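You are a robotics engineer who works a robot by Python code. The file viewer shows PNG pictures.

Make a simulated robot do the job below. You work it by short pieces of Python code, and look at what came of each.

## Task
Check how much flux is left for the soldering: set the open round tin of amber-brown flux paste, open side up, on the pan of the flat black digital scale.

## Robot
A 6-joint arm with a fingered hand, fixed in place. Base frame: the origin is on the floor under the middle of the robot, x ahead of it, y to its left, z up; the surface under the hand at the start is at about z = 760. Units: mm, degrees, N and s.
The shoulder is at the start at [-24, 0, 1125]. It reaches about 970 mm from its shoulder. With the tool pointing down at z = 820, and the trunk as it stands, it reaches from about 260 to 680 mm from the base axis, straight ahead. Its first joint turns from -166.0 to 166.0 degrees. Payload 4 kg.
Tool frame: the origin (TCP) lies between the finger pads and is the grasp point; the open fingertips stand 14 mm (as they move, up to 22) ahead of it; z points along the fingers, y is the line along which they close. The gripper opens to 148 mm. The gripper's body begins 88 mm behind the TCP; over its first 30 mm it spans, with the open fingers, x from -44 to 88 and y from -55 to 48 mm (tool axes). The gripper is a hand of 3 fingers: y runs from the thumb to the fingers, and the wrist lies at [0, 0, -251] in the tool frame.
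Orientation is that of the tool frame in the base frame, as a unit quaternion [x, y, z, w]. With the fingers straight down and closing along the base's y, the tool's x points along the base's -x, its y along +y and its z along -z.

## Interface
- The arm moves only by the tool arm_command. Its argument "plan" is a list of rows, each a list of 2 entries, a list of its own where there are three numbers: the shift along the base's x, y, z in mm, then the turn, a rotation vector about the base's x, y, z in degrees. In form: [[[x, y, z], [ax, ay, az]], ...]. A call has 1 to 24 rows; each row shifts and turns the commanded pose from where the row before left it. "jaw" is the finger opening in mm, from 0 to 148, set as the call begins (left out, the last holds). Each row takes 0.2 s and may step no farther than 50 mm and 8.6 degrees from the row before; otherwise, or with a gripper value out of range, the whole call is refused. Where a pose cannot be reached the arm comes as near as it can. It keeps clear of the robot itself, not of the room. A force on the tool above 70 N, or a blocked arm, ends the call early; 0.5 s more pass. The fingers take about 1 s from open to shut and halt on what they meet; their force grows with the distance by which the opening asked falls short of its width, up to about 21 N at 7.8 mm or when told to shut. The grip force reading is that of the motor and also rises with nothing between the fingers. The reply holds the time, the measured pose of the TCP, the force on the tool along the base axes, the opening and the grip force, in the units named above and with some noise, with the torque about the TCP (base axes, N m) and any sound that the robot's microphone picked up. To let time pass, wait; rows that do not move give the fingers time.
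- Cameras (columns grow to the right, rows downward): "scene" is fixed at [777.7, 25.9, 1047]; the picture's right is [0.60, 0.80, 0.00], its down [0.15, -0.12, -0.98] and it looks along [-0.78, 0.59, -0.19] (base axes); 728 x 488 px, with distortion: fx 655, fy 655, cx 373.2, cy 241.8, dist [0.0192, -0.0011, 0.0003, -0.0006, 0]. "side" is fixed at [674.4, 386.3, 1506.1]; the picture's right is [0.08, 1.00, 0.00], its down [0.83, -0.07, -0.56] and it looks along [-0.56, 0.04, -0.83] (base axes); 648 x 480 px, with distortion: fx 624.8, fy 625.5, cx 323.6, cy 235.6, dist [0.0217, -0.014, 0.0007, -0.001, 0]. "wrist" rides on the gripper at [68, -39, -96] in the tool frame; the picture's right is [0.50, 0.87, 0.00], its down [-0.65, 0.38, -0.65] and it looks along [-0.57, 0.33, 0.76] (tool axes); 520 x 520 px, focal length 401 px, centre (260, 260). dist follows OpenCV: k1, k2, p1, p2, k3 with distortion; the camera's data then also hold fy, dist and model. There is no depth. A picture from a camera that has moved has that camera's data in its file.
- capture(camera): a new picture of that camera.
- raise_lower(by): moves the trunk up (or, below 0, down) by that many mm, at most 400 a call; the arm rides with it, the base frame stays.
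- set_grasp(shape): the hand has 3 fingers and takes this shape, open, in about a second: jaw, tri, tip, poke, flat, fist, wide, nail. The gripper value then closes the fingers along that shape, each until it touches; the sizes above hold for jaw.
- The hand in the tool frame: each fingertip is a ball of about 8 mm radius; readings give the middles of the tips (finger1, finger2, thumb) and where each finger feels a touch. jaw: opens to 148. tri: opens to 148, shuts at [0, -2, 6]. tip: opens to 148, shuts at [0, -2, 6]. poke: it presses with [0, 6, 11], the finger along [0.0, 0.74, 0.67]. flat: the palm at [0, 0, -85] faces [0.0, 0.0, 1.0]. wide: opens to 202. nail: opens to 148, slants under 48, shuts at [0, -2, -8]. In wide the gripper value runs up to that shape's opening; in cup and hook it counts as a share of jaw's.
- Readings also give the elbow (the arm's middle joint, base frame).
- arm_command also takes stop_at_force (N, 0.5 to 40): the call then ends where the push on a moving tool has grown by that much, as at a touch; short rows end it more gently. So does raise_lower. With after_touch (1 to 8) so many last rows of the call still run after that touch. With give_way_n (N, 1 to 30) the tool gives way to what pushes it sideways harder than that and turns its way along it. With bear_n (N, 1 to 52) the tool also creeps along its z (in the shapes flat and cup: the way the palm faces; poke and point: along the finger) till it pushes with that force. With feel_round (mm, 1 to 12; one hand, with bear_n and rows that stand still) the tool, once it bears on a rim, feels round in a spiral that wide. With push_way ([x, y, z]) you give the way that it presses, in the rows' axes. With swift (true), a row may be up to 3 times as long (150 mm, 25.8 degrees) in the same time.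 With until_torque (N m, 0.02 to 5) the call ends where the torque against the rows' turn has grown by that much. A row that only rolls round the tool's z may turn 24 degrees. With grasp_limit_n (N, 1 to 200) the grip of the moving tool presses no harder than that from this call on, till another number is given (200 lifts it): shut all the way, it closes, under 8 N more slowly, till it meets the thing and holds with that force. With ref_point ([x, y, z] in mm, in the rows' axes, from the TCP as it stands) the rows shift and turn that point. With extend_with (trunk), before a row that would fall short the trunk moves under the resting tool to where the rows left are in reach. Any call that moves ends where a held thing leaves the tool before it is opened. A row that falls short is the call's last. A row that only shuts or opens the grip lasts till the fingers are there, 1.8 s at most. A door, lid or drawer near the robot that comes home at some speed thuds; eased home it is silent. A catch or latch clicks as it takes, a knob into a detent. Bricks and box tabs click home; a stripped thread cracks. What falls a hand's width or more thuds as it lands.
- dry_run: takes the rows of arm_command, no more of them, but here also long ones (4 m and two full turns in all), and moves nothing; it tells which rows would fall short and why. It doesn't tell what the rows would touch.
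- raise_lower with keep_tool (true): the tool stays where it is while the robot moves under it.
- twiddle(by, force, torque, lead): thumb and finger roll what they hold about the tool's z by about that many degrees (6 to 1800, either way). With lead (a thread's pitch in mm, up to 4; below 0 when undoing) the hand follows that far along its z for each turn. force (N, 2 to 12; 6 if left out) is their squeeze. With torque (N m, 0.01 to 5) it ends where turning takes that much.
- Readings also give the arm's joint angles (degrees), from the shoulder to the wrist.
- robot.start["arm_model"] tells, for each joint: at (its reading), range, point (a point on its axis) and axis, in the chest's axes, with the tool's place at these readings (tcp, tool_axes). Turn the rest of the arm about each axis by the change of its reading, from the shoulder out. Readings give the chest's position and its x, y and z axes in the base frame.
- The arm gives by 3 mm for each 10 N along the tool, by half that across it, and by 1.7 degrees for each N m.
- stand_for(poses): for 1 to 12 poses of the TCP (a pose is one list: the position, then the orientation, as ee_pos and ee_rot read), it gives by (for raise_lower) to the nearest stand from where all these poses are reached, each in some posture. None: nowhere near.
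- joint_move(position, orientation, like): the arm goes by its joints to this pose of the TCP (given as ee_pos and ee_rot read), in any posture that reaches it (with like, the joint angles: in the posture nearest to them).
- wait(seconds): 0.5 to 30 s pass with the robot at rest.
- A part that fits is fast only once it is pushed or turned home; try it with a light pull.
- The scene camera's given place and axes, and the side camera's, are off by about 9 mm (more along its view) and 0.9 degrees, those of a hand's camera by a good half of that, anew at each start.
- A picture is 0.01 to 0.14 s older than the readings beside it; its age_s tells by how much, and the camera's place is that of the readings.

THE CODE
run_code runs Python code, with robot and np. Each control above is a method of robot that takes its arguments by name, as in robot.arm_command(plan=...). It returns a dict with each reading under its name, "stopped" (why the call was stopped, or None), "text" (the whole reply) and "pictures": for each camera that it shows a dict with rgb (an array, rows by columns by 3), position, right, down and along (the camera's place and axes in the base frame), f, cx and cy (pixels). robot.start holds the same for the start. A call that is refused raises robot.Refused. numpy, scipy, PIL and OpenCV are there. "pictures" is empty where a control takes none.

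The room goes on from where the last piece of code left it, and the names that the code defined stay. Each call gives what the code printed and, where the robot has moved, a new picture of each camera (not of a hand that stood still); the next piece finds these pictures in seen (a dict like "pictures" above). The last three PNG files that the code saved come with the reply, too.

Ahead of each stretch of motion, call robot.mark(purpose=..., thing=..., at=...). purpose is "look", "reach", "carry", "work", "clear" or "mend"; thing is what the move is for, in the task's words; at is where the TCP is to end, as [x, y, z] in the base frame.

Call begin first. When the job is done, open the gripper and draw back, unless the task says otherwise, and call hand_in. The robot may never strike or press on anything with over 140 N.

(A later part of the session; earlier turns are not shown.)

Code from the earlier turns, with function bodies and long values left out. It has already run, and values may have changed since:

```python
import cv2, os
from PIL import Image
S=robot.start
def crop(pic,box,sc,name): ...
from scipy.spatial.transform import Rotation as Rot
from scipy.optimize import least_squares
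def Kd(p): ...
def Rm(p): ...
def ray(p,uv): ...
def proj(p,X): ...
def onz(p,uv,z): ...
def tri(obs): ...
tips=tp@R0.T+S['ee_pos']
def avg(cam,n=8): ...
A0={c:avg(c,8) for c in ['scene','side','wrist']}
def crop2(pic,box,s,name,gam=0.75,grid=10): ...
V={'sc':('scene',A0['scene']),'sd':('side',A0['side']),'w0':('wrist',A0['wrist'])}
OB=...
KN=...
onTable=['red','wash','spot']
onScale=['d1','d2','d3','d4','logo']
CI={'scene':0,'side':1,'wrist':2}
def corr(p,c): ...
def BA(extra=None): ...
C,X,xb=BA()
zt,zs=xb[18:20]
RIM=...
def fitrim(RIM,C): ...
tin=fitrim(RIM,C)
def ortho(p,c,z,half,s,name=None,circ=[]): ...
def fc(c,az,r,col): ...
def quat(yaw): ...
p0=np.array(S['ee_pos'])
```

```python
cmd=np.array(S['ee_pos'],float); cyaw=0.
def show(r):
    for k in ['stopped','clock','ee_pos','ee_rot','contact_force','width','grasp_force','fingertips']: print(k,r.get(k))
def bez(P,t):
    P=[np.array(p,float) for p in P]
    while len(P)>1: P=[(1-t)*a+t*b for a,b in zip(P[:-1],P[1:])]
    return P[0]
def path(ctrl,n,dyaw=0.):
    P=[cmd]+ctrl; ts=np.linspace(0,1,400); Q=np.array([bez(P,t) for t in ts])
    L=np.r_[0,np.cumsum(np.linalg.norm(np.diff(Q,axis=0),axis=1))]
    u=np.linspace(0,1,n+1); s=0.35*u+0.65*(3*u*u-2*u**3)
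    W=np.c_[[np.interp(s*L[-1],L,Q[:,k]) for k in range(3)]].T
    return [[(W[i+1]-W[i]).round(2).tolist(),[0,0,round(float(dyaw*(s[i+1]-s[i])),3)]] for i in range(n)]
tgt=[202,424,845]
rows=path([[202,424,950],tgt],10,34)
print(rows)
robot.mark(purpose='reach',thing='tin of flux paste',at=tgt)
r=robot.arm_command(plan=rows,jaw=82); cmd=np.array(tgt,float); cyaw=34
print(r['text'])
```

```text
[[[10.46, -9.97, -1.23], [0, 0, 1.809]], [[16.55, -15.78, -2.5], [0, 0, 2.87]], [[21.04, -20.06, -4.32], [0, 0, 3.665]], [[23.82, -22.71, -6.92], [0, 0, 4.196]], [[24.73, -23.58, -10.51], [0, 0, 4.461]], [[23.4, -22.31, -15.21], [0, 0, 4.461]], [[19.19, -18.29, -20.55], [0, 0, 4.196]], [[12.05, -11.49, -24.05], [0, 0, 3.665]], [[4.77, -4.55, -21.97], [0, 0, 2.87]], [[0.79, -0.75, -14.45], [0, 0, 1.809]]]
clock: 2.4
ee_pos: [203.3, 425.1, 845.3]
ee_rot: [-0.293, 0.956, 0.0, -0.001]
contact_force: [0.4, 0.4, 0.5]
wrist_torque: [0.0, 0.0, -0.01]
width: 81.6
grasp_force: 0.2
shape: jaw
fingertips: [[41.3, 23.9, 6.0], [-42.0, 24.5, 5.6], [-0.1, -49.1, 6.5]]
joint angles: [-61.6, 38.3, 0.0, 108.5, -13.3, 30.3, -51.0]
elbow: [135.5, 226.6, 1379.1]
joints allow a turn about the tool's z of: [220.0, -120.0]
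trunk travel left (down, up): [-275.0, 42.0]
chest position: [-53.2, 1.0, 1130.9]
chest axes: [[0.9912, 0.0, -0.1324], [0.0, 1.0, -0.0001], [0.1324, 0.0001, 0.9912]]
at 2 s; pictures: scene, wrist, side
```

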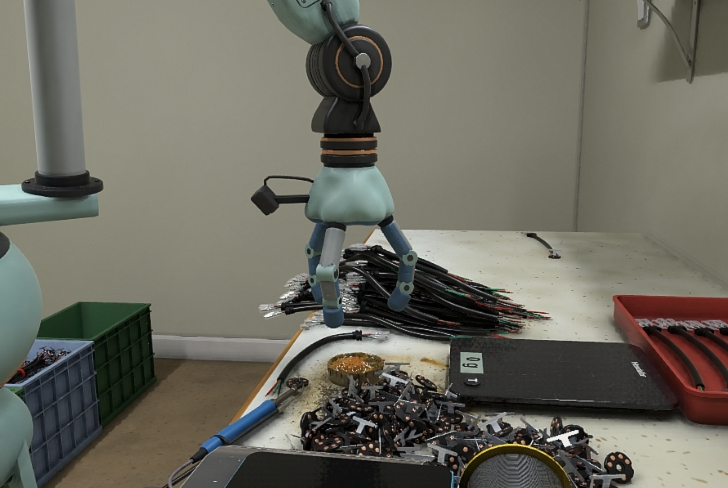

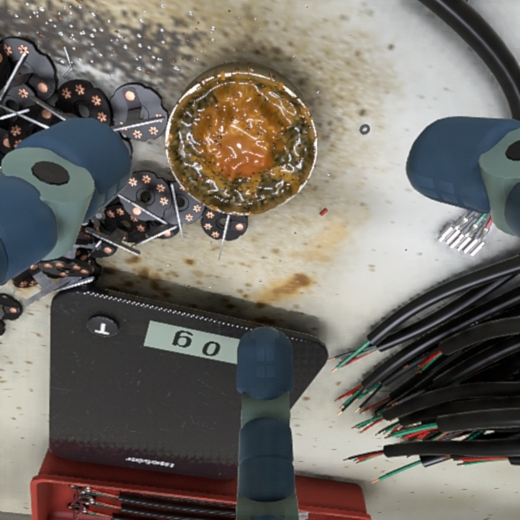

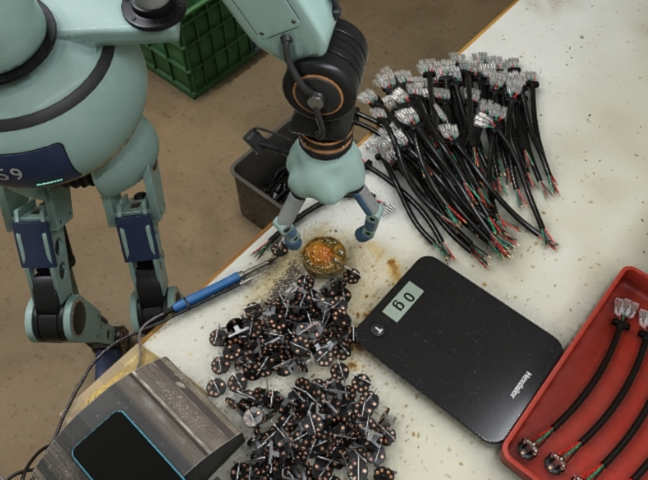

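```python
A1={c:avg(c,6) for c in ['scene','side','wrist']}
r1=r
crop2(A1['wrist'],(100,40,380,270),4,'a.png',grid=20)
crop2(A1['wrist'],(80,290,310,480),5,'b.png',grid=20)
a=crop2(A1['scene'],(295,260,425,340),7,None);b=crop2(A1['side'],(265,190,395,260),7,None)
Image.fromarray(np.vstack([a,b])).save('c.png')
tips1=np.array(r['fingertips'])@Rot.from_quat(r['ee_rot']).as_matrix().T+r['ee_pos'];print(tips1)
w1=corr(A1['wrist'],xb[12:18])
print(proj(C['sc'],tips1),proj(C['sd'],tips1),proj(w1,tips1))
for n in X: print(n,proj(w1,X[n]).round(1))
```

```text
[[155.68922509 421.75014953 839.3930029 ]
 [224.3481171  468.92332459 839.63405009]
 [230.88288894 384.48440006 838.771043  ]]
[[324.13181867 297.29814892]
 [393.84786103 303.18553821]
 [333.74789107 320.20882556]] [[318.91902217 194.12606081]
 [359.65469306 233.90378556]
 [294.22911234 242.85029386]] [[436.0600869  161.19047532]
 [267.97627068 342.32004475]
 [102.07542626 157.23767531]]
d1 [[254.1 340.1]]
d2 [[241.2 363.2]]
d3 [[145.6 344.2]]
d4 [[152.6 318.4]]
T [[105.5 331. ]]
logo [[155. 461.]]
red [[326.4 210.8]]
wash [[369.1 128.7]]
spot [[193.3 260.5]]
at 2 s; pictures: a.png, b.png, c.png
```

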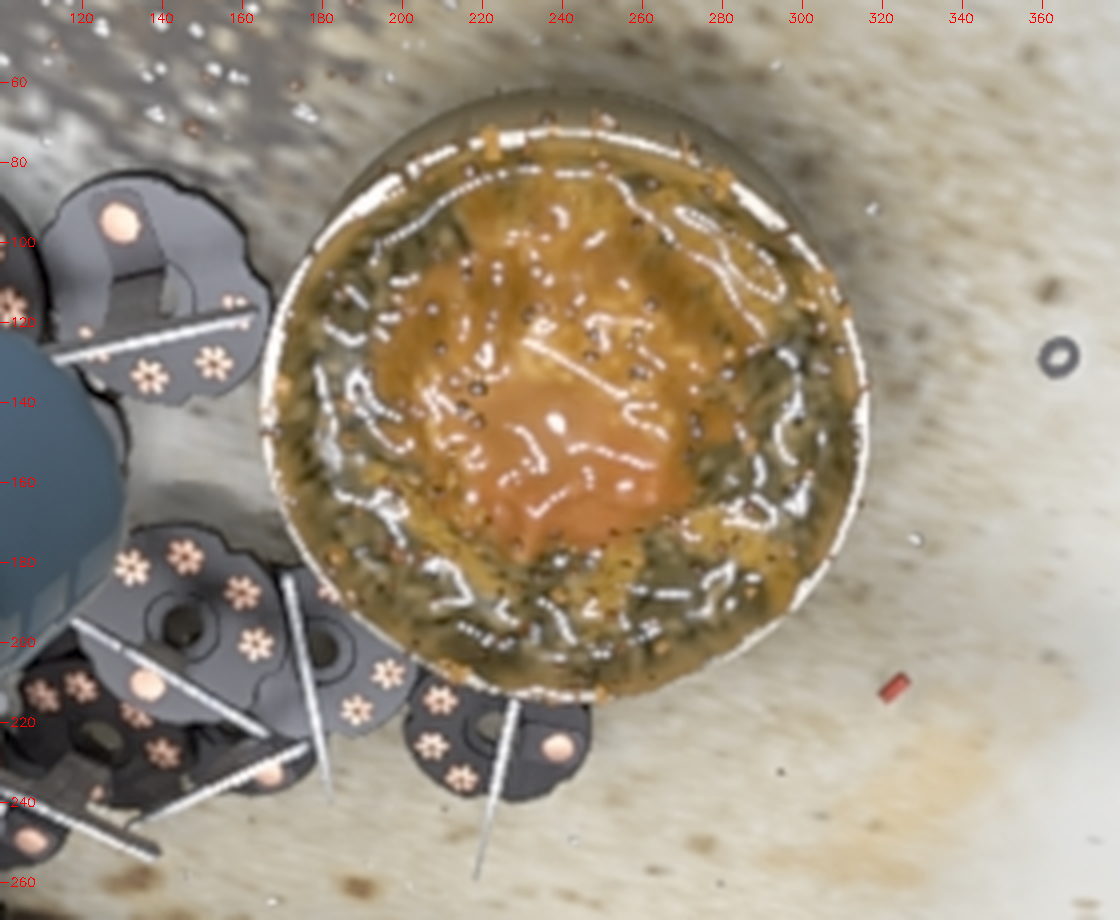

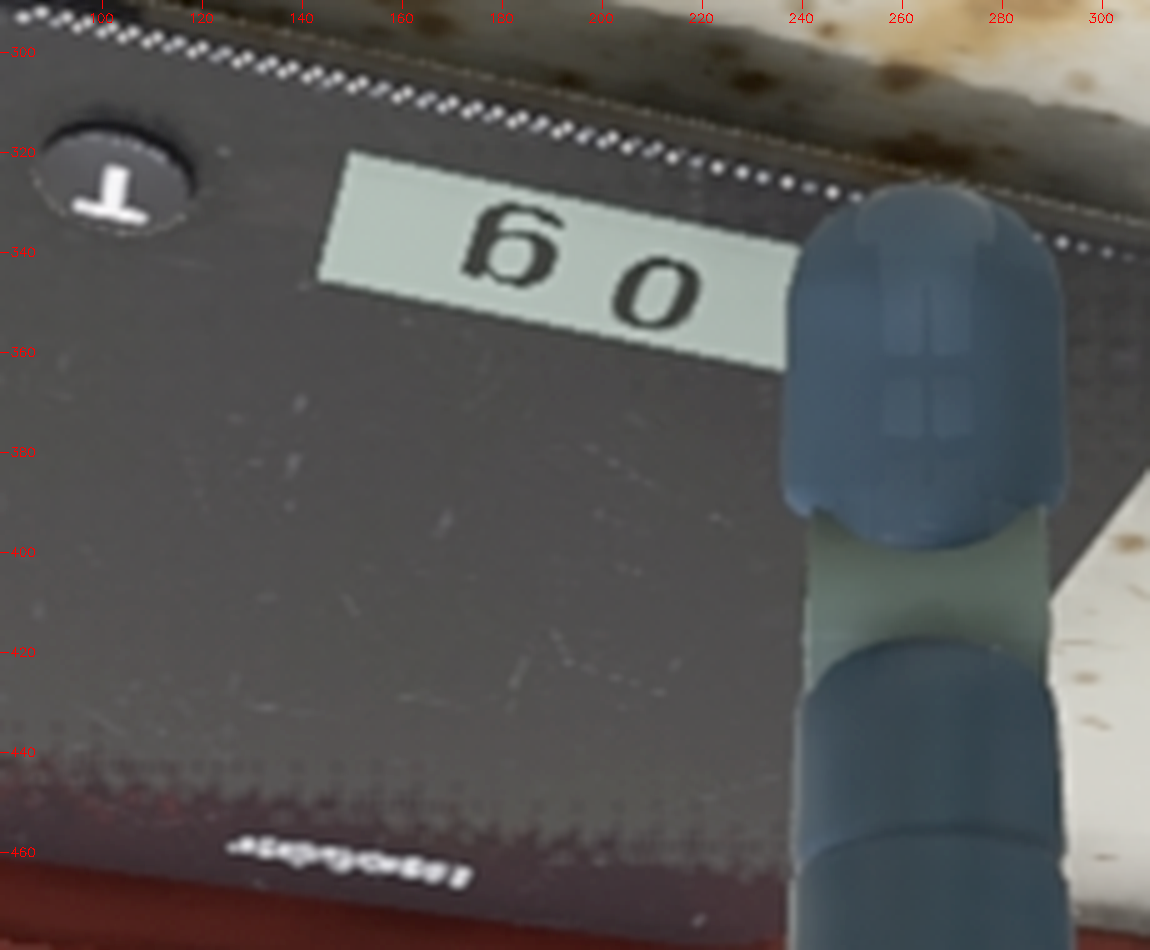

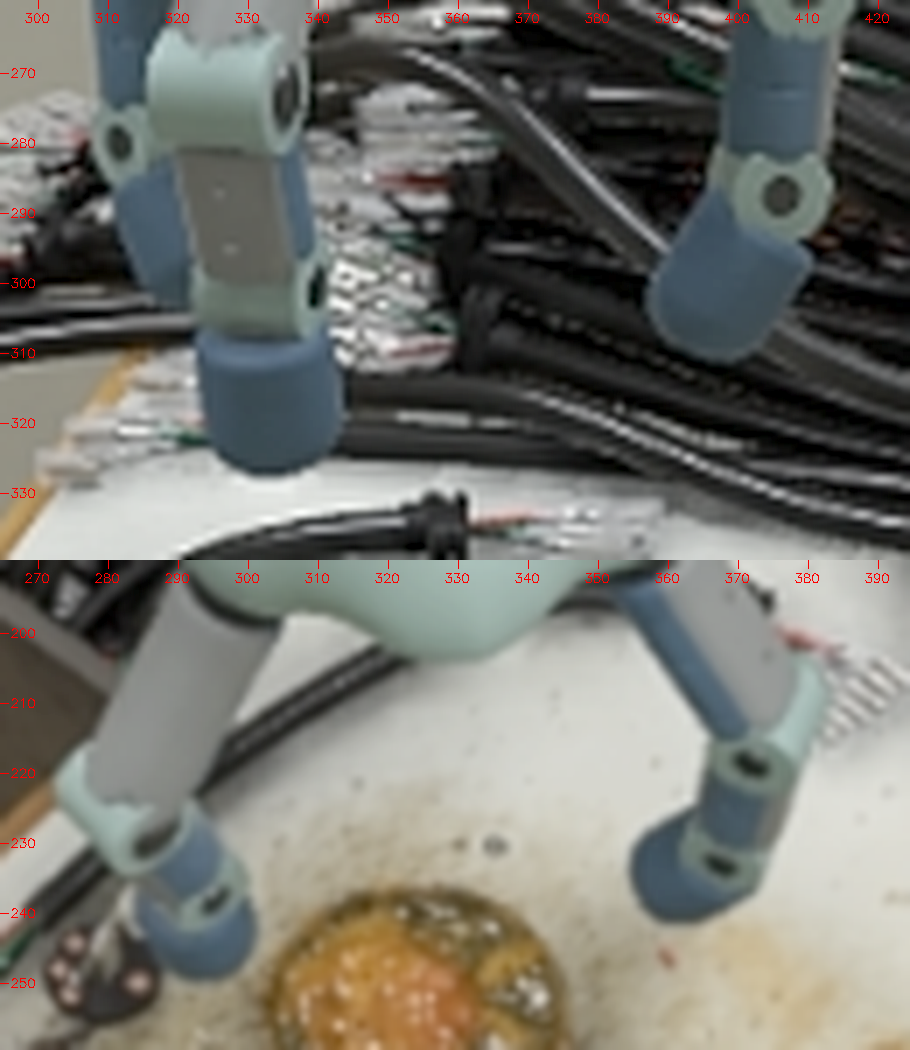

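```python
V['w1']=('wrist',A1['wrist'])
OB['d3']['w1']=(143,345.4);OB['d4']['w1']=(149.5,319.4);OB['T']['w1']=(101.8,331.8);OB['logo']['w1']=(150,461.8)
OB['red']['w1']=(323.2,211.3);OB['wash']['w1']=(364.3,128.8);OB['spot']['w1']=(189,261.2)
OB['TR2']={'sc':(409.5,363.3),'sd':(361,275.5),'w0':(29.5,222.5),'w1':(218.5,259.5)}
OB['TR1']={'sc':(385,363.3),'sd':(343.8,265),'w1':(228.3,213.5)}
OB['TL1']={'sd':(305,274.5),'w1':(163.5,118.5),'sc':(347,374.3)}
OB['rvL']={'sd':(299,280.7),'w1':(129.5,95),'sc':(345,391.3)}
OB['rvR']={'sd':(354.3,271),'w1':(239,226.3),'w0':(31.2,199)}
KN+=[('sc',tips1[2],(333.3,320),1.2),('sc',tips1[1],(394.8,303.3),1.2),('sd',tips1[2],(293.8,243),1.2),('sd',tips1[1],(360.5,235),1.2),
     ('w1',tips1[1],(265,346),3.),('w1',tips1[0],(434,160),4.),('w1',tips1[2],(103,155),4.)]
C,X,xb=BA(); zt,zs=xb[18:20]
RIM['w1']=[(164.7,140),(316.8,142),(240,70.5),(242,215),(185,93),(296,95),(297.5,192.5),(187,194),(212,208.5),(307,179),(170,172),(170,116)]
tin=fitrim(RIM,C)
def fpos(tcp,yaw,R): return np.array([[tcp[0]+R*np.cos(np.radians(a+yaw)),tcp[1]+R*np.sin(np.radians(a+yaw))] for a in(150,30,-90)])
tcp=[202,424]
F=fpos(tcp,34,49)
circ=[(tin[0],tin[1],tin[3],(255,0,0))]+[(f[0],f[1],9,(0,255,0)) for f in F]+[(X[k][0],X[k][1],1,(255,0,255)) for k in('TR1','TR2','TL1')]
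ortho(C['w1'],tin,zt+4,70,7,'a.png',circ);ortho(C['w1'],tin,tin[2],70,7,'b.png',circ)
```

```text
cost 33.49502377085748 cams [[-3.   -5.69  6.67  0.3   0.03 -0.26]
 [-1.14 -1.45  2.08 -0.03 -0.13  0.03]
 [-1.76 -2.46 12.84 -0.13 -0.14  0.52]] table,scale [761.4 780.2]
d1 [263.9 534.1 780. ] {'sc': [-0.2, -0.0], 'sd': [0.1, -0.1], 'w0': [-0.1, 0.2]}
d2 [281.8 551.8 780. ] {'sc': [0.2, -0.0], 'sd': [0.4, -0.5], 'w0': [-0.4, -0.0]}
d3 [325.1 508.8 780.3] {'sc': [0.3, -0.1], 'sd': [0.5, -0.2], 'w0': [-0.0, -0.3], 'w1': [-0.2, -0.2]}
d4 [307.5 491.1 780.1] {'sc': [-0.3, -0.1], 'sd': [0.2, 0.1], 'w0': [0.2, 0.1], 'w1': [-0.1, -0.1]}
T [336.3 485.8 783. ] {'sc': [0.1, -0.2], 'sd': [-0.1, 0.2], 'w0': [-0.0, -0.0], 'w1': [0.1, -0.0]}
logo [416.8 646.7 780.5] {'sc': [0.2, 0.1], 'sd': [-1.1, 0.4], 'w0': [-0.1, 0.6], 'w1': [2.0, -0.2]}
red [195.1 476.4 762.3] {'sc': [-0.5, 0.2], 'sd': [0.0, 0.2], 'w0': [0.1, -0.1], 'w1': [-0.0, 0.2]}
wash [164.3 443.8 761.8] {'sd': [-0.2, 0.1], 'w0': [-0.3, 0.0], 'w1': [0.1, 0.2]}
spot [274.3 476.  761.6] {'sd': [-0.1, 0.4], 'w0': [-0.0, 0.1], 'w1': [0.2, -0.1]}
TR2 [251.  470.6 777.4] {'sc': [0.1, -0.3], 'sd': [-0.3, -0.0], 'w0': [0.2, 0.2], 'w1': [-0.0, -0.2]}
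TR1 [233.5 448.9 776.6] {'sc': [-0.7, 0.2], 'sd': [-0.4, 0.8], 'w1': [0.2, 0.3]}
TL1 [234.8 398.3 777.3] {'sd': [1.4, -5.7], 'w1': [-0.2, -0.2], 'sc': [0.3, 0.1]}
rvL [246.2 387.3 765.7] {'sd': [0.0, 0.3], 'w1': [0.0, -0.1], 'sc': [0.0, -0.2]}
rvR [236.5 464.3 765.5] {'sd': [0.2, 0.1], 'w1': [0.0, -0.0], 'w0': [-0.1, 0.0]}
sc [1.2 0.4]
sc [-0.7  0.8]
sc [ 0.6 -0.2]
sd [0.6 0.1]
sd [-2.4 -1.9]
sd [-0.1 -0.2]
w0 [-4.2 -0.7]
sc [0.1 0.3]
sc [-1.5  0. ]
sd [ 0.6 -0.9]
sd [-0.9 -1.7]
w1 [ 0.5 -3.6]
w1 [-0.3  2. ]
w1 [-3.9  1.2]
[213.9 423.8 777.9  30.8] [ 0.5  0.2  0.7  0.2 -0.9 -0.3 -0.7 -1.1 -1.2 -0.7 -0.3 -0.3 -1.  -0.4
 -1.  -0.4  0.2  0.7 -0.1  0.1  0.3  0.3  0.4  0.9  0.1  0.4  0.7  0.1
  0.7 -0.  -0.1  1.   0.2]
at 2 s; pictures: a.png, b.png
```

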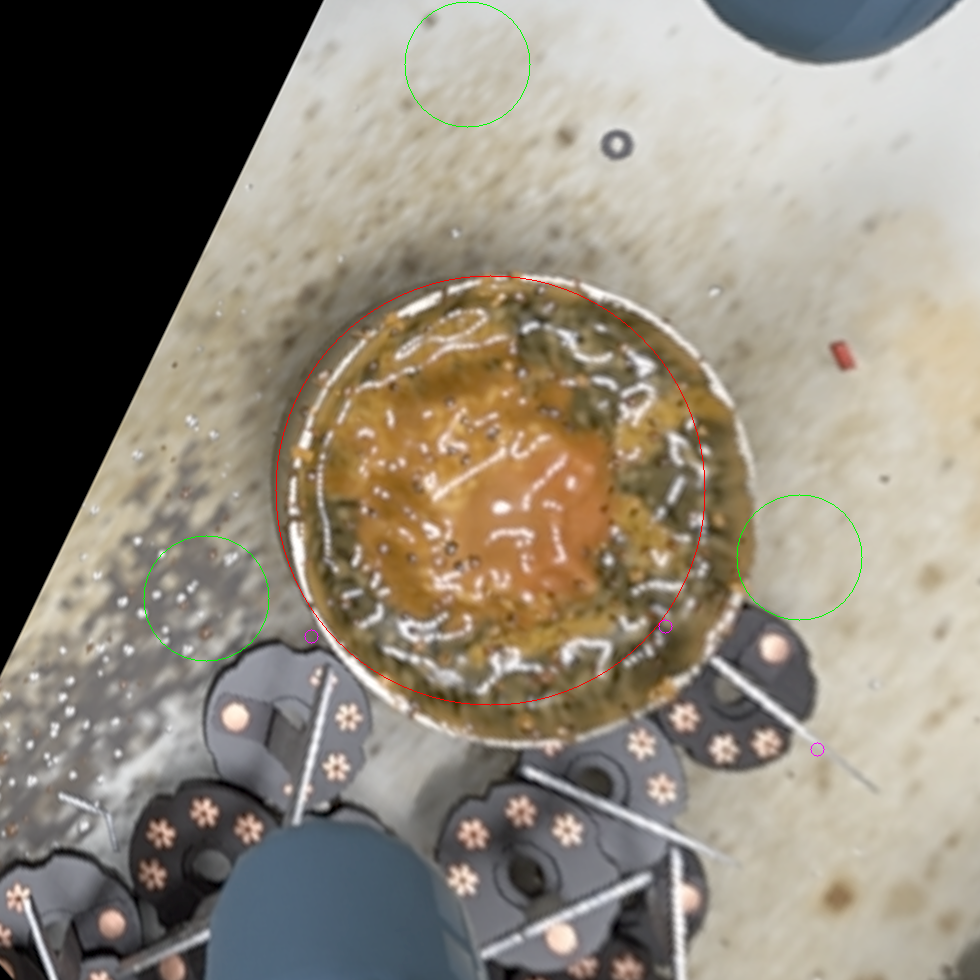

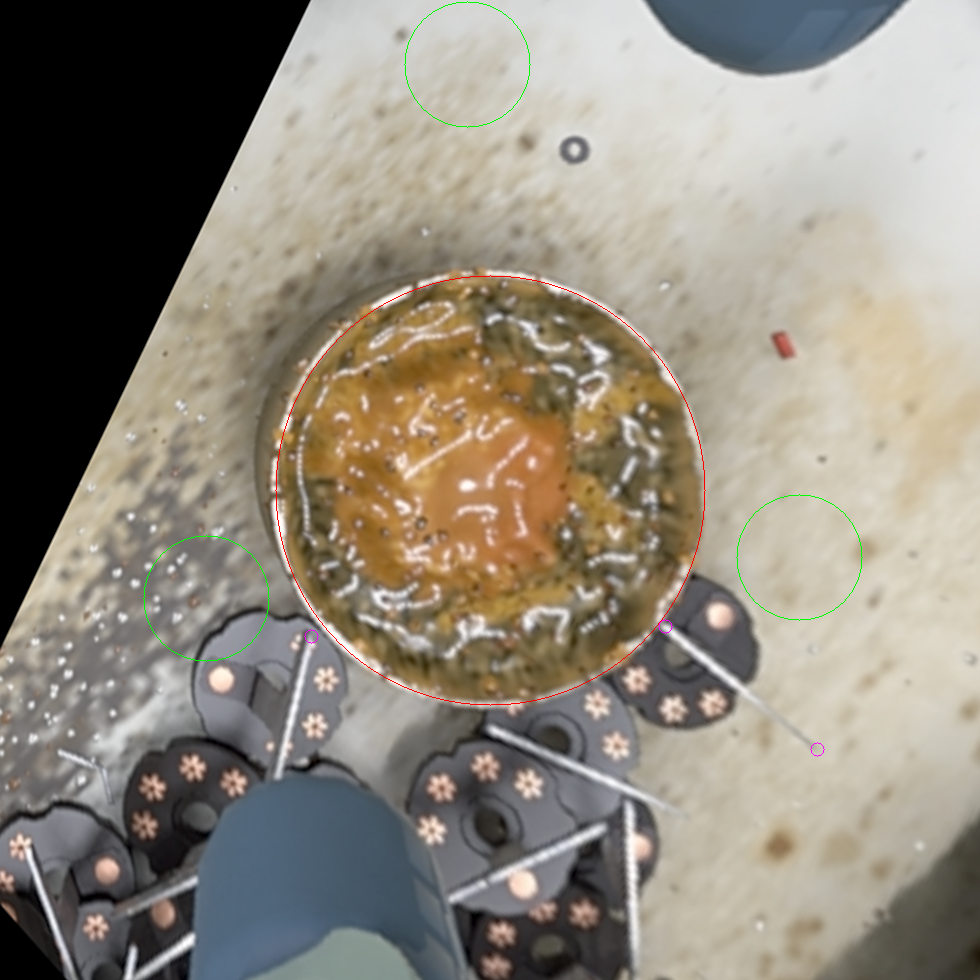

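```python
robot.mark(purpose='reach',thing='tin of flux paste',at=[202.3,424,777.5])
r=robot.arm_command(plan=[[[-0.3,-0.3,-10],[0,0,-0.3]],[[-0.4,-0.4,-16],[0,0,-0.4]],[[-0.3,-0.3,-14],[0,0,-0.3]],[[0,0,-8],[0,0,0]]])
show(r); cyaw=33
ee=np.array(r['ee_pos']); dz=777.5-ee[2]
if r['stopped'] is None and np.linalg.norm(ee[:2]-[202.3,424])<2.0:
    r=robot.arm_command(plan=[[[0,0,dz/4],[0,0,0]]]*4,stop_at_force=4)
    print(r['text'])
```

```text
stopped None
clock 3.7
ee_pos [203.5, 423.4, 796.7]
ee_rot [-0.284, 0.959, -0.001, -0.001]
contact_force [-0.6, 0.4, 0.7]
width 81.6
grasp_force 0.0
fingertips [[41.5, 25.4, 5.9], [-42.0, 24.5, 5.6], [-0.1, -49.1, 6.5]]
clock: 4.9
ee_pos: [201.6, 424.9, 777.9]
ee_rot: [-0.284, 0.959, -0.001, -0.001]
contact_force: [-0.3, -0.1, -1.2]
wrist_torque: [0.0, -0.01, -0.01]
width: 81.6
grasp_force: 0.1
shape: jaw
fingertips: [[41.5, 25.4, 5.9], [-42.0, 24.5, 5.6], [-0.1, -49.1, 6.5]]
joint angles: [-60.8, 47.1, 0.0, 106.8, -16.9, 23.5, -46.7]
elbow: [148.2, 259.5, 1332.3]
joints allow a turn about the tool's z of: [220.0, -120.0]
trunk travel left (down, up): [-275.0, 42.0]
chest position: [-53.4, 0.9, 1130.9]
chest axes: [[0.9912, 0.0, -0.1322], [0.0, 1.0, 0.0], [0.1322, 0.0, 0.9912]]
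at 5 s; pictures: scene, wrist, side
```

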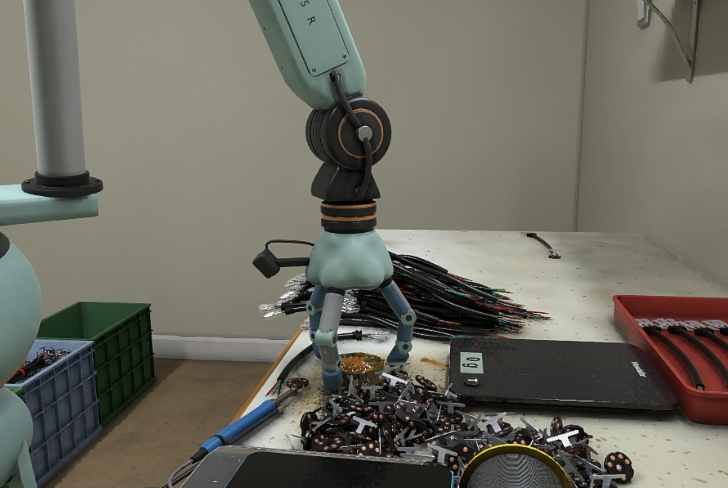

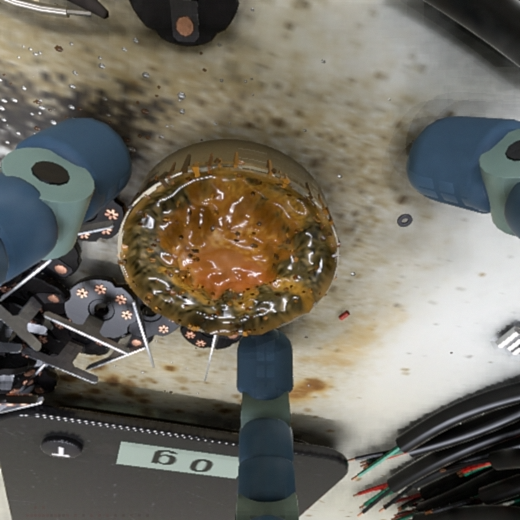

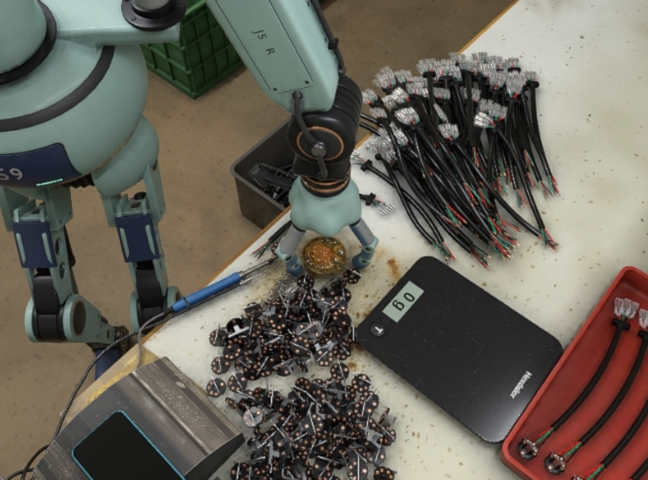

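```python
r2=r
A2={c:avg(c,4) for c in ['scene','side','wrist']}
crop2(A2['scene'],(305,325,425,405),8,'a.png')
crop2(A2['wrist'],(90,110,440,400),3,'b.png',grid=20)
w2=corr(A2['wrist'],xb[12:18])
for n in ['red','wash','d3','d4','T','TR2']: print(n,proj(w2,X[n]).round(1))
print(fitrim({'w1':RIM['w1'],'w2':[(119,248),(339,250),(228,164),(232,336),(150,186),(305,188),(305,314),(153,312)]},{'w1':C['w1'],'w2':w2}))
```

```text
red [[340.6 318.4]]
wash [[401.3 224.2]]
d3 [[111.2 466.2]]
d4 [[115.9 443.2]]
T [[ 56.1 457.6]]
TR2 [[200.5 383.2]]
[214.2 425.  775.   31.9] [ 0.1 -0.5  0.2 -0.1 -0.1 -0.3 -0.5  0.7 -0.1 -0.9  1.  -0.1 -1.8  0.8
  0.3  0.3 -0.6  1.4  0.3 -0.1]
[214.21220633 424.9742814  774.95032778  31.85496411]
at 5 s; pictures: a.png, b.png
```

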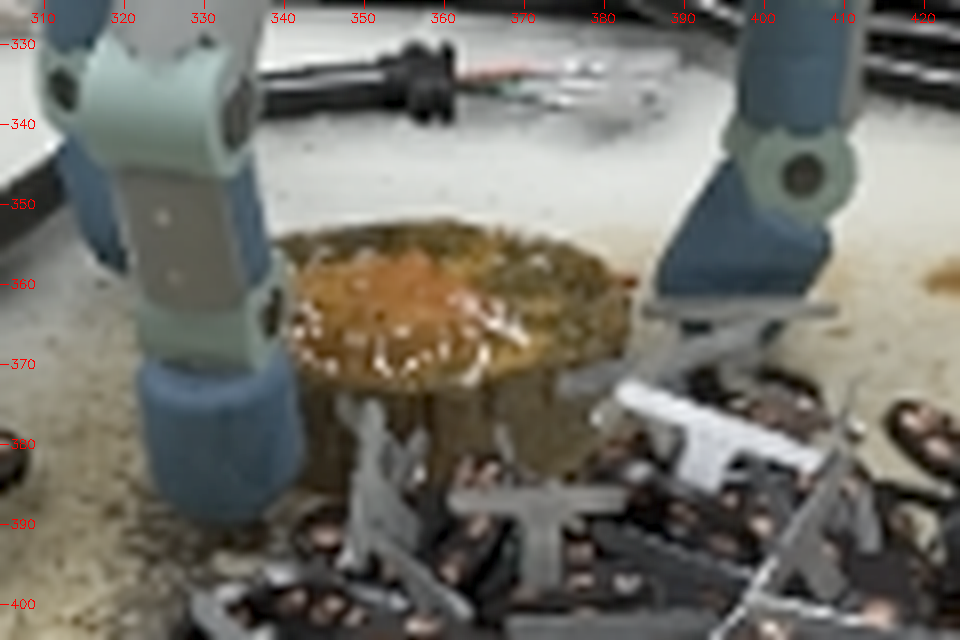

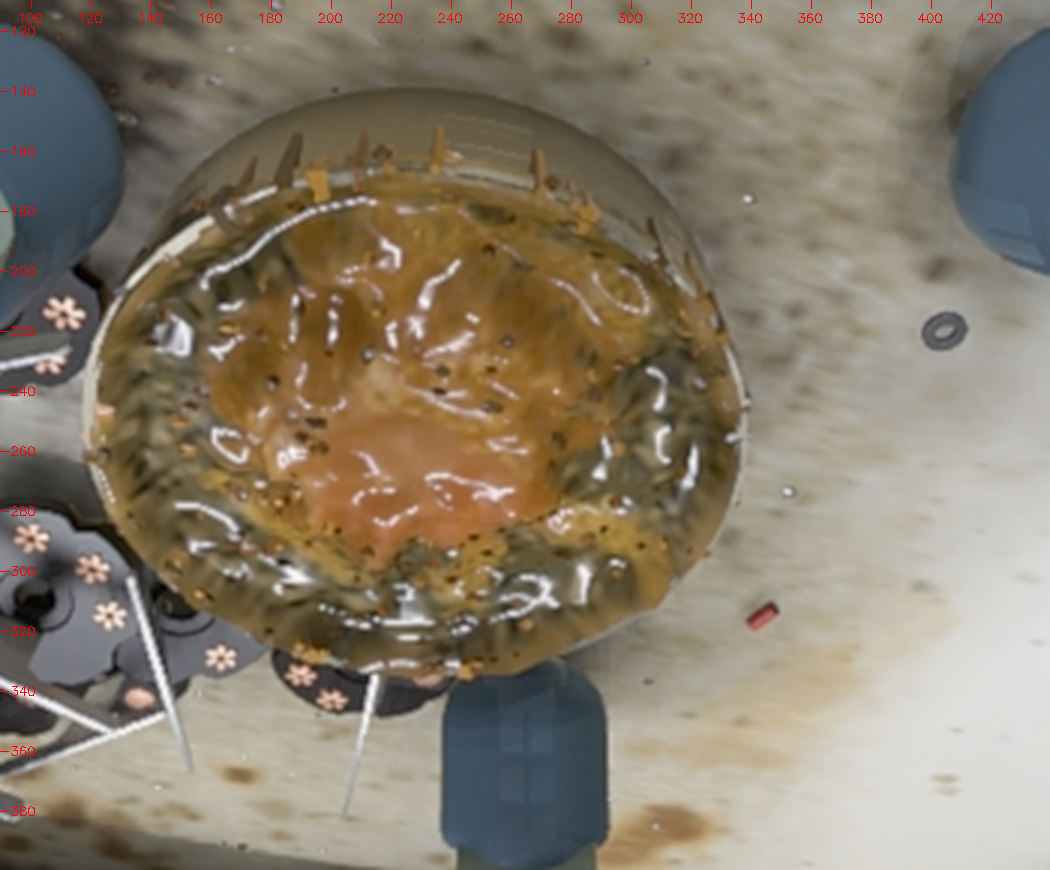

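```python
robot.mark(purpose='reach',thing='tin of flux paste',at=[202,424.5,776.5])
r=robot.arm_command(plan=[[[0,0,-1.2],[0,0,0]]]+[[[0,0,0],[0,0,0]]]*3,jaw=0,grasp_limit_n=9)
print(r['text'])
```

```text
clock: 6.1
ee_pos: [202.3, 424.6, 776.7]
ee_rot: [-0.284, 0.959, -0.001, -0.001]
contact_force: [-0.6, 0.3, 0.1]
mean force: [-0.05, -0.21, -0.01]
wrist_torque: [0.04, 0.0, 0.01]
width: 63.3
grasp_force: 0.0
shape: jaw
fingertips: [[30.5, 17.0, 5.4], [-36.8, 20.9, 5.9], [0.0, -40.8, 4.4]]
joint angles: [-60.8, 47.2, 0.0, 106.8, -17.0, 23.4, -46.6]
elbow: [151.5, 260.7, 1328.9]
joints allow a turn about the tool's z of: [220.0, -120.0]
trunk travel left (down, up): [-275.0, 42.0]
chest position: [-53.4, 0.9, 1130.9]
chest axes: [[0.9912, 0.0, -0.1322], [0.0, 1.0, 0.0], [0.1322, 0.0, 0.9912]]
at 6 s; pictures: scene, wrist, side
```

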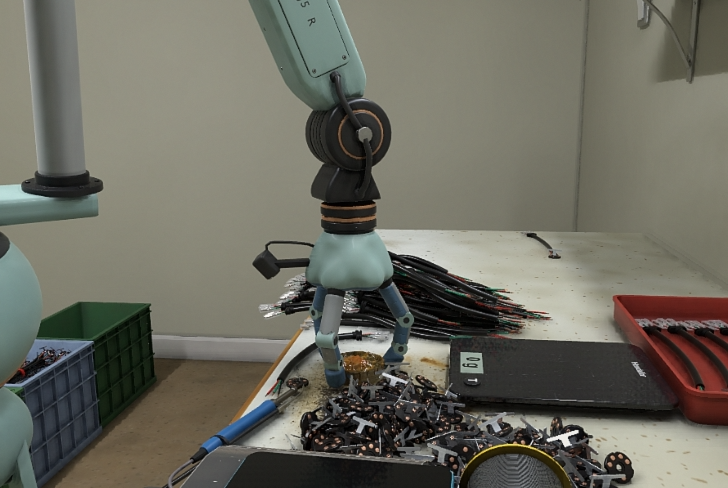

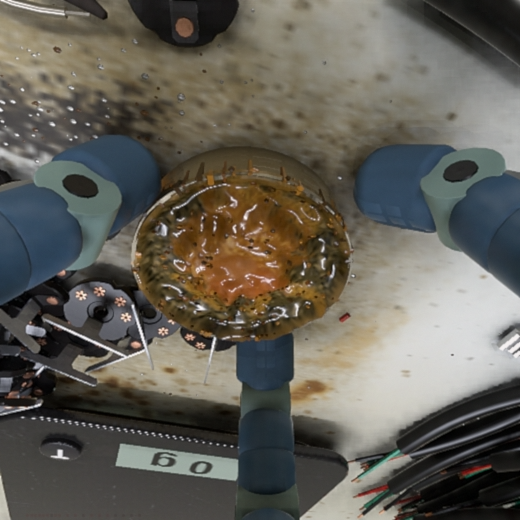

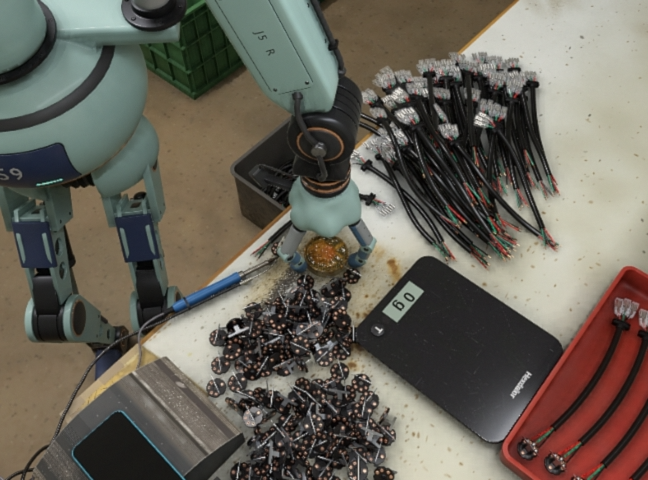

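```python
r=robot.wait(seconds=0.8)
print(r['text'])
```

```text
clock: 6.9
ee_pos: [202.3, 424.5, 776.6]
ee_rot: [-0.284, 0.959, -0.001, -0.001]
contact_force: [1.1, -0.2, 0.7]
mean force: [-0.16, 0.01, -0.24]
wrist_torque: [0.03, 0.0, -0.02]
width: 57.7
grasp_force: 8.6
shape: jaw
fingertips: [[20.7, 11.3, 5.0], [-35.4, 20.8, 6.6], [-0.3, -39.1, 6.0]]
touch: [[15.2, 8.7, 4.2], [-31.7, 16.8, 5.9], [-2.0, -34.9, 5.5]]
joint angles: [-60.8, 47.2, 0.0, 106.8, -17.0, 23.4, -46.6]
elbow: [151.5, 260.7, 1328.9]
trunk travel left (down, up): [-275.0, 42.0]
chest position: [-53.3, 0.9, 1130.9]
chest axes: [[0.9912, 0.0, -0.1323], [0.0, 1.0, 0.0], [0.1323, 0.0, 0.9912]]
at 7 s; pictures: scene, wrist, side
```

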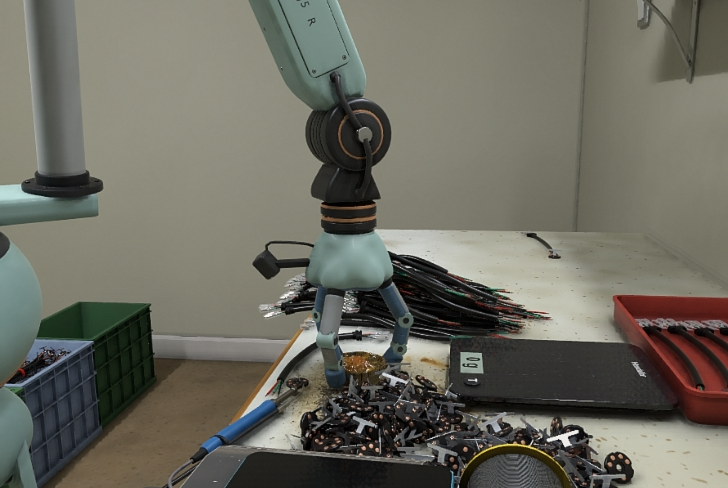

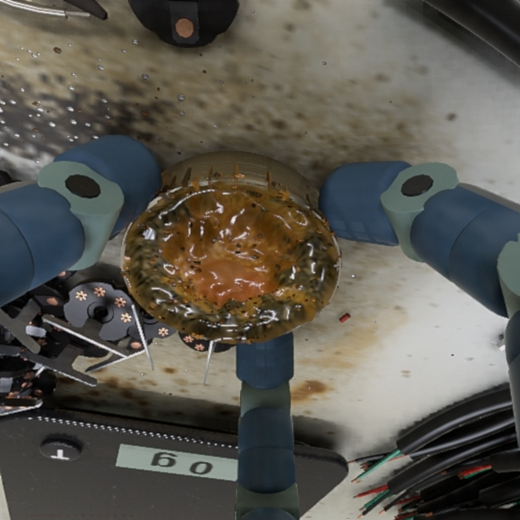

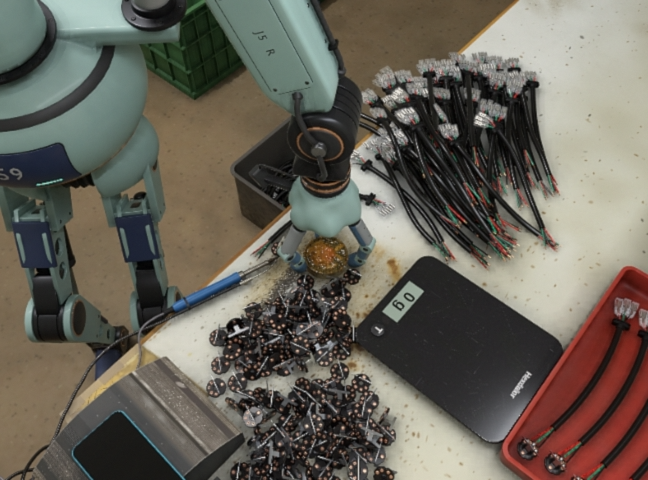

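```python
r3=r
A3={c:avg(c,4) for c in ['scene','side','wrist']}
crop2(A3['scene'],(305,325,425,405),8,'a.png')
crop2(A3['wrist'],(90,130,370,400),4,'b.png',grid=20)
R3=Rot.from_quat(r['ee_rot']).as_matrix()
T3=np.array(r['touch'])@R3.T+r['ee_pos']; F3=np.array(r['fingertips'])@R3.T+r['ee_pos']
def cfit(P):
    o=least_squares(lambda p:np.linalg.norm(P[:,:2]-p[:2],axis=1)-p[2],[210,425,30]);return o.x.round(1)
print(T3.round(1),cfit(T3),cfit(F3))
```

```text
[[184.8 423.5 772.4]
 [219.7 455.8 770.6]
 [223.  396.3 771.1]] [215.2 425.7  30.4] [214.2 426.2  35.6]
at 7 s; pictures: a.png, b.png
```

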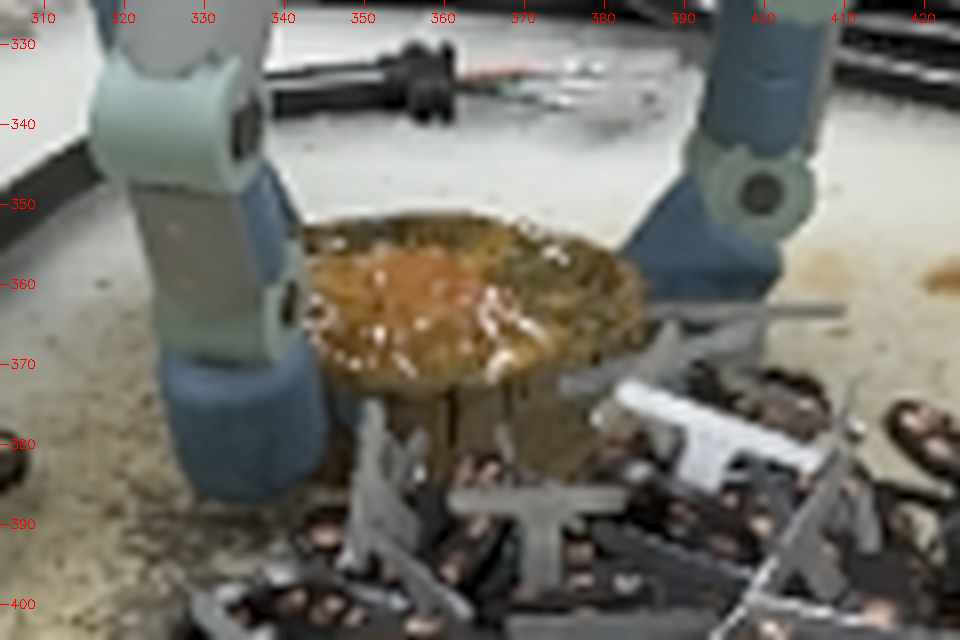

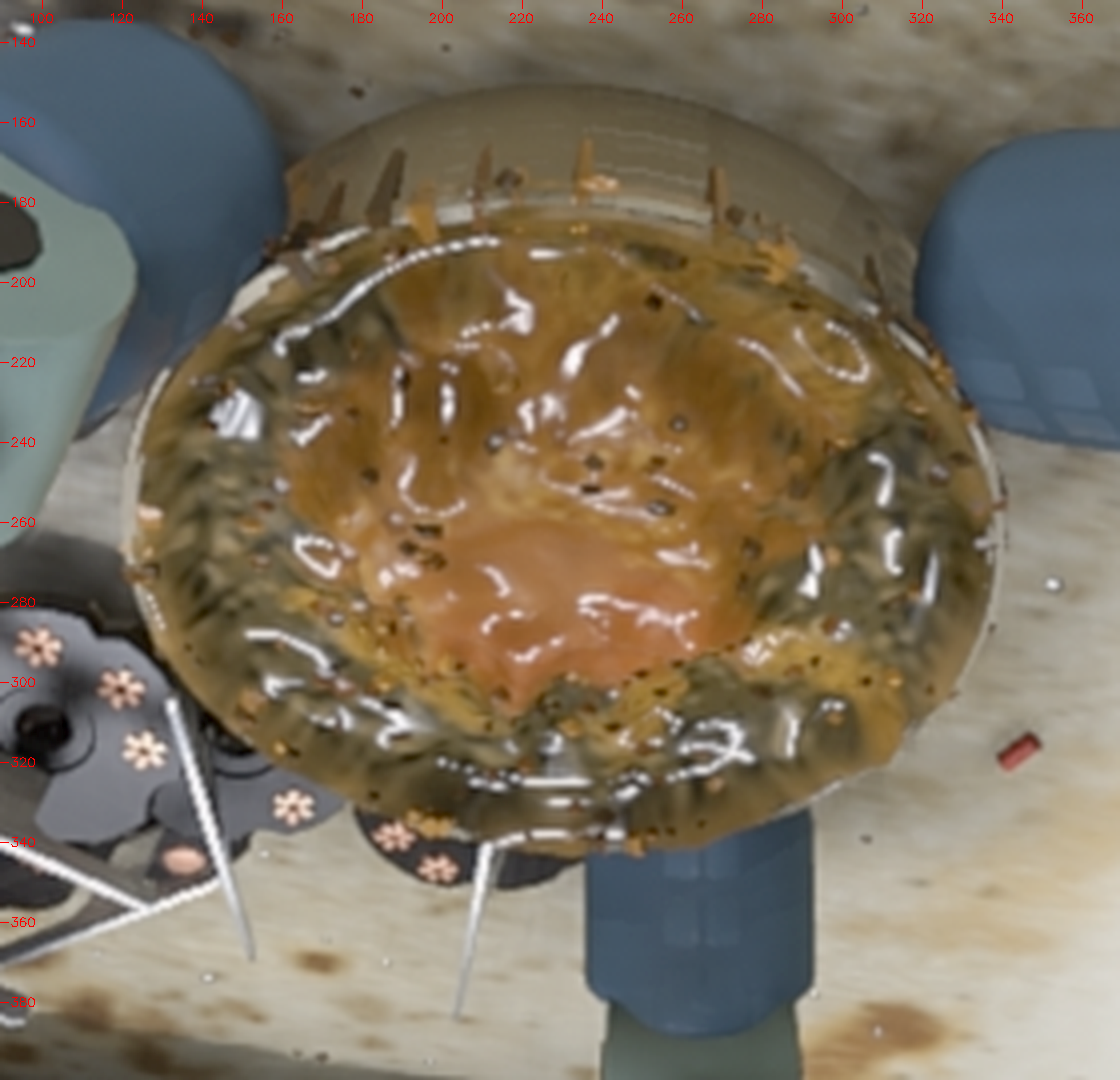

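```python
robot.mark(purpose='carry',thing='tin of flux paste',at=[345.5,583.5,795.5])
r=robot.arm_command(plan=[[[-1.6,-1.8,1.5],[0,0,0]],[[-1.0,-1.0,6],[0,0,0]],[[0,0,12],[0,0,0]],[[1.5,1.5,14],[0,0,0]],[[3,3,8],[0,0,0]]])
print(r['text'])
```

```text
clock: 8.4
ee_pos: [202.1, 425.0, 819.6]
ee_rot: [-0.283, 0.959, -0.001, -0.001]
contact_force: [-0.2, -0.1, -0.7]
wrist_torque: [0.0, 0.01, 0.0]
width: 57.7
grasp_force: 9.2
shape: jaw
fingertips: [[20.7, 11.3, 5.0], [-35.4, 21.0, 6.2], [-0.3, -39.1, 6.0]]
touch: [[15.5, 8.9, 4.9], [-31.2, 17.6, 5.6], [-2.3, -34.0, 5.2]]
joint angles: [-61.3, 41.8, 0.0, 107.9, -14.6, 27.6, -48.9]
elbow: [139.2, 242.0, 1357.4]
joints allow a turn about the tool's z of: [220.0, -120.0]
trunk travel left (down, up): [-275.0, 42.0]
chest position: [-53.3, 0.9, 1130.9]
chest axes: [[0.9912, 0.0, -0.1323], [0.0, 1.0, 0.0], [0.1323, 0.0, 0.9912]]
at 8 s; pictures: scene, wrist, side
```

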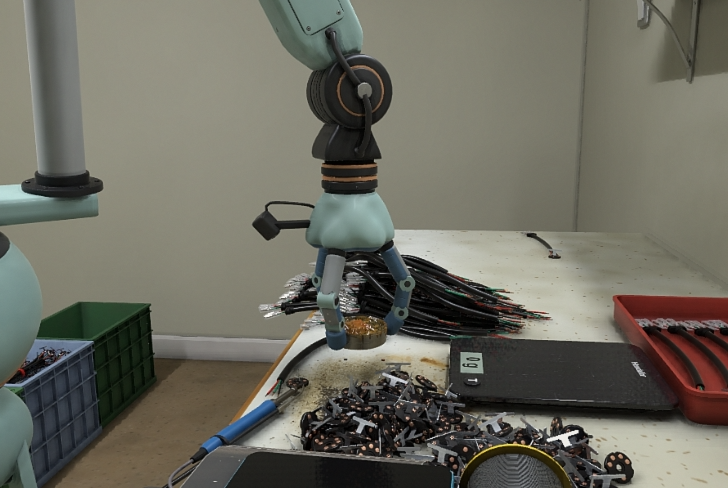

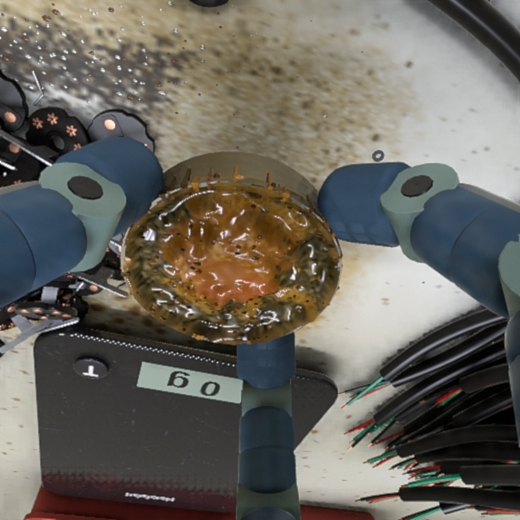

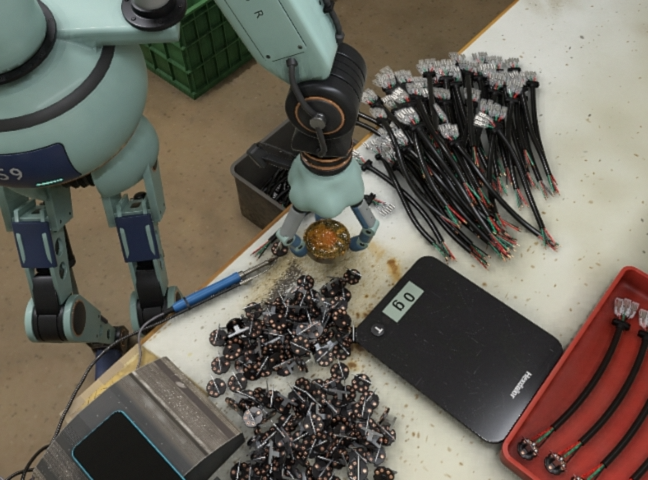

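```python
cmd=np.array(r['ee_pos'],float)
tgt=[346.5,584.5,805]
rows=path([[225,450,838],[346.5,584.5,842],tgt],11)
print(robot.dry_run(plan=rows)['text'])
robot.mark(purpose='carry',thing='tin of flux paste',at=[346.5,584.5,795.5])
r=robot.arm_command(plan=rows)
print(r['text'])
```

```text
every row is in reach
fingertips at the last pose, as now bent (base frame): [[324.0, 583.0, 799.0], [366.0, 621.0, 798.0], [370.0, 551.0, 798.0]]
clock: 11.0
ee_pos: [348.1, 583.3, 802.9]
ee_rot: [-0.284, 0.959, 0.0, 0.001]
contact_force: [0.3, -1.0, -0.7]
wrist_torque: [-0.01, 0.03, 0.01]
width: 57.5
grasp_force: 8.7
shape: jaw
fingertips: [[20.7, 11.3, 5.0], [-34.4, 19.7, 6.6], [-0.3, -39.1, 6.0]]
touch: [[16.1, 8.2, 5.7], [-31.5, 16.9, 5.1], [-1.1, -33.3, 4.8]]
joint angles: [-57.0, 70.6, 0.0, 44.2, -7.3, 61.1, -62.6]
elbow: [182.3, 305.9, 1189.2]
joints allow a turn about the tool's z of: [230.0, -110.0]
trunk travel left (down, up): [-275.0, 42.0]
chest position: [-53.3, 1.0, 1130.9]
chest axes: [[0.9912, 0.0, -0.1322], [0.0, 1.0, -0.0001], [0.1322, 0.0001, 0.9912]]
at 11 s; pictures: scene, wrist, side
```

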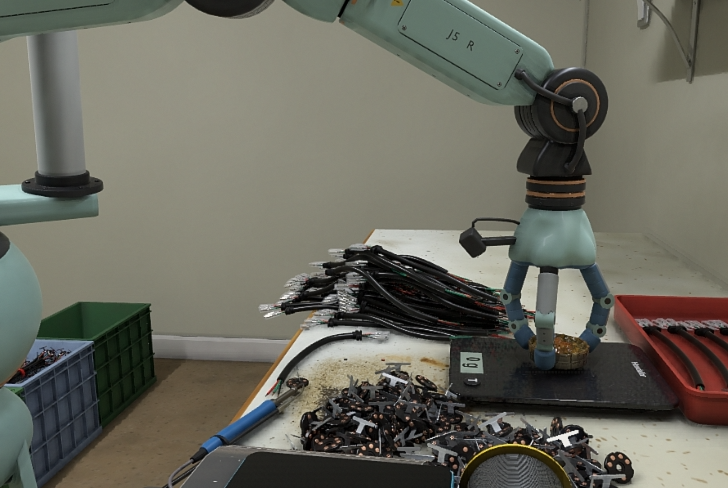

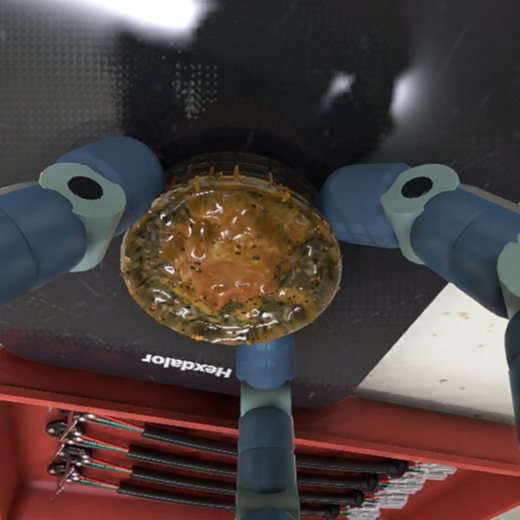

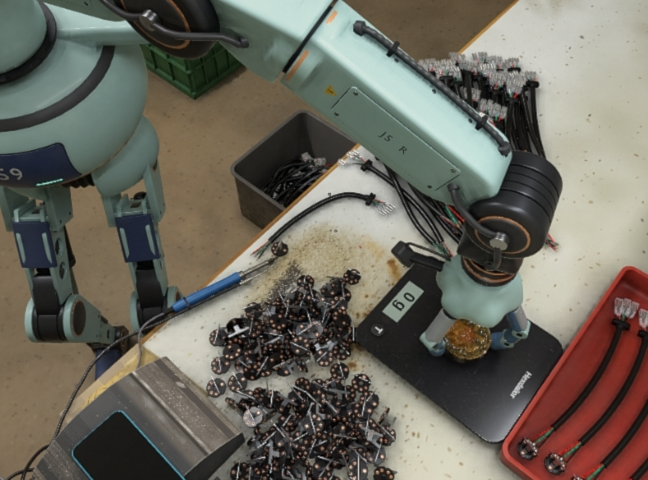

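```python
robot.mark(purpose='carry',thing='tin of flux paste',at=[348,583.5,795])
r=robot.arm_command(plan=[[[0,0,-2.5],[0,0,0]]]*2+[[[0,0,-1.2],[0,0,0]]]*5,stop_at_force=2)
print(r['text'])
```

```text
clock: 13.3
ee_pos: [349.4, 585.1, 794.1]
ee_rot: [-0.284, 0.959, 0.0, 0.002]
contact_force: [-0.4, 0.9, -0.7]
wrist_torque: [0.01, -0.04, -0.01]
width: 57.3
grasp_force: 8.5
shape: jaw
fingertips: [[20.7, 11.3, 5.0], [-34.4, 19.7, 6.6], [-0.3, -39.1, 6.0]]
touch: [[16.0, 8.7, 4.1], [-31.2, 16.8, 5.5], [-2.0, -34.3, 5.2]]
joint angles: [-57.0, 71.9, 0.0, 43.1, -7.4, 60.8, -62.6]
elbow: [188.4, 307.8, 1178.6]
joints allow a turn about the tool's z of: [230.0, -110.0]
trunk travel left (down, up): [-275.0, 42.0]
chest position: [-53.4, 0.9, 1130.9]
chest axes: [[0.9912, 0.0, -0.1322], [0.0, 1.0, 0.0], [0.1322, 0.0, 0.9912]]
stopped in row 7: the force on the tool changed by as much as was asked; the commanded pose now lies on the row's line, as far along as the tool got
at 13 s; pictures: scene, wrist, side
```

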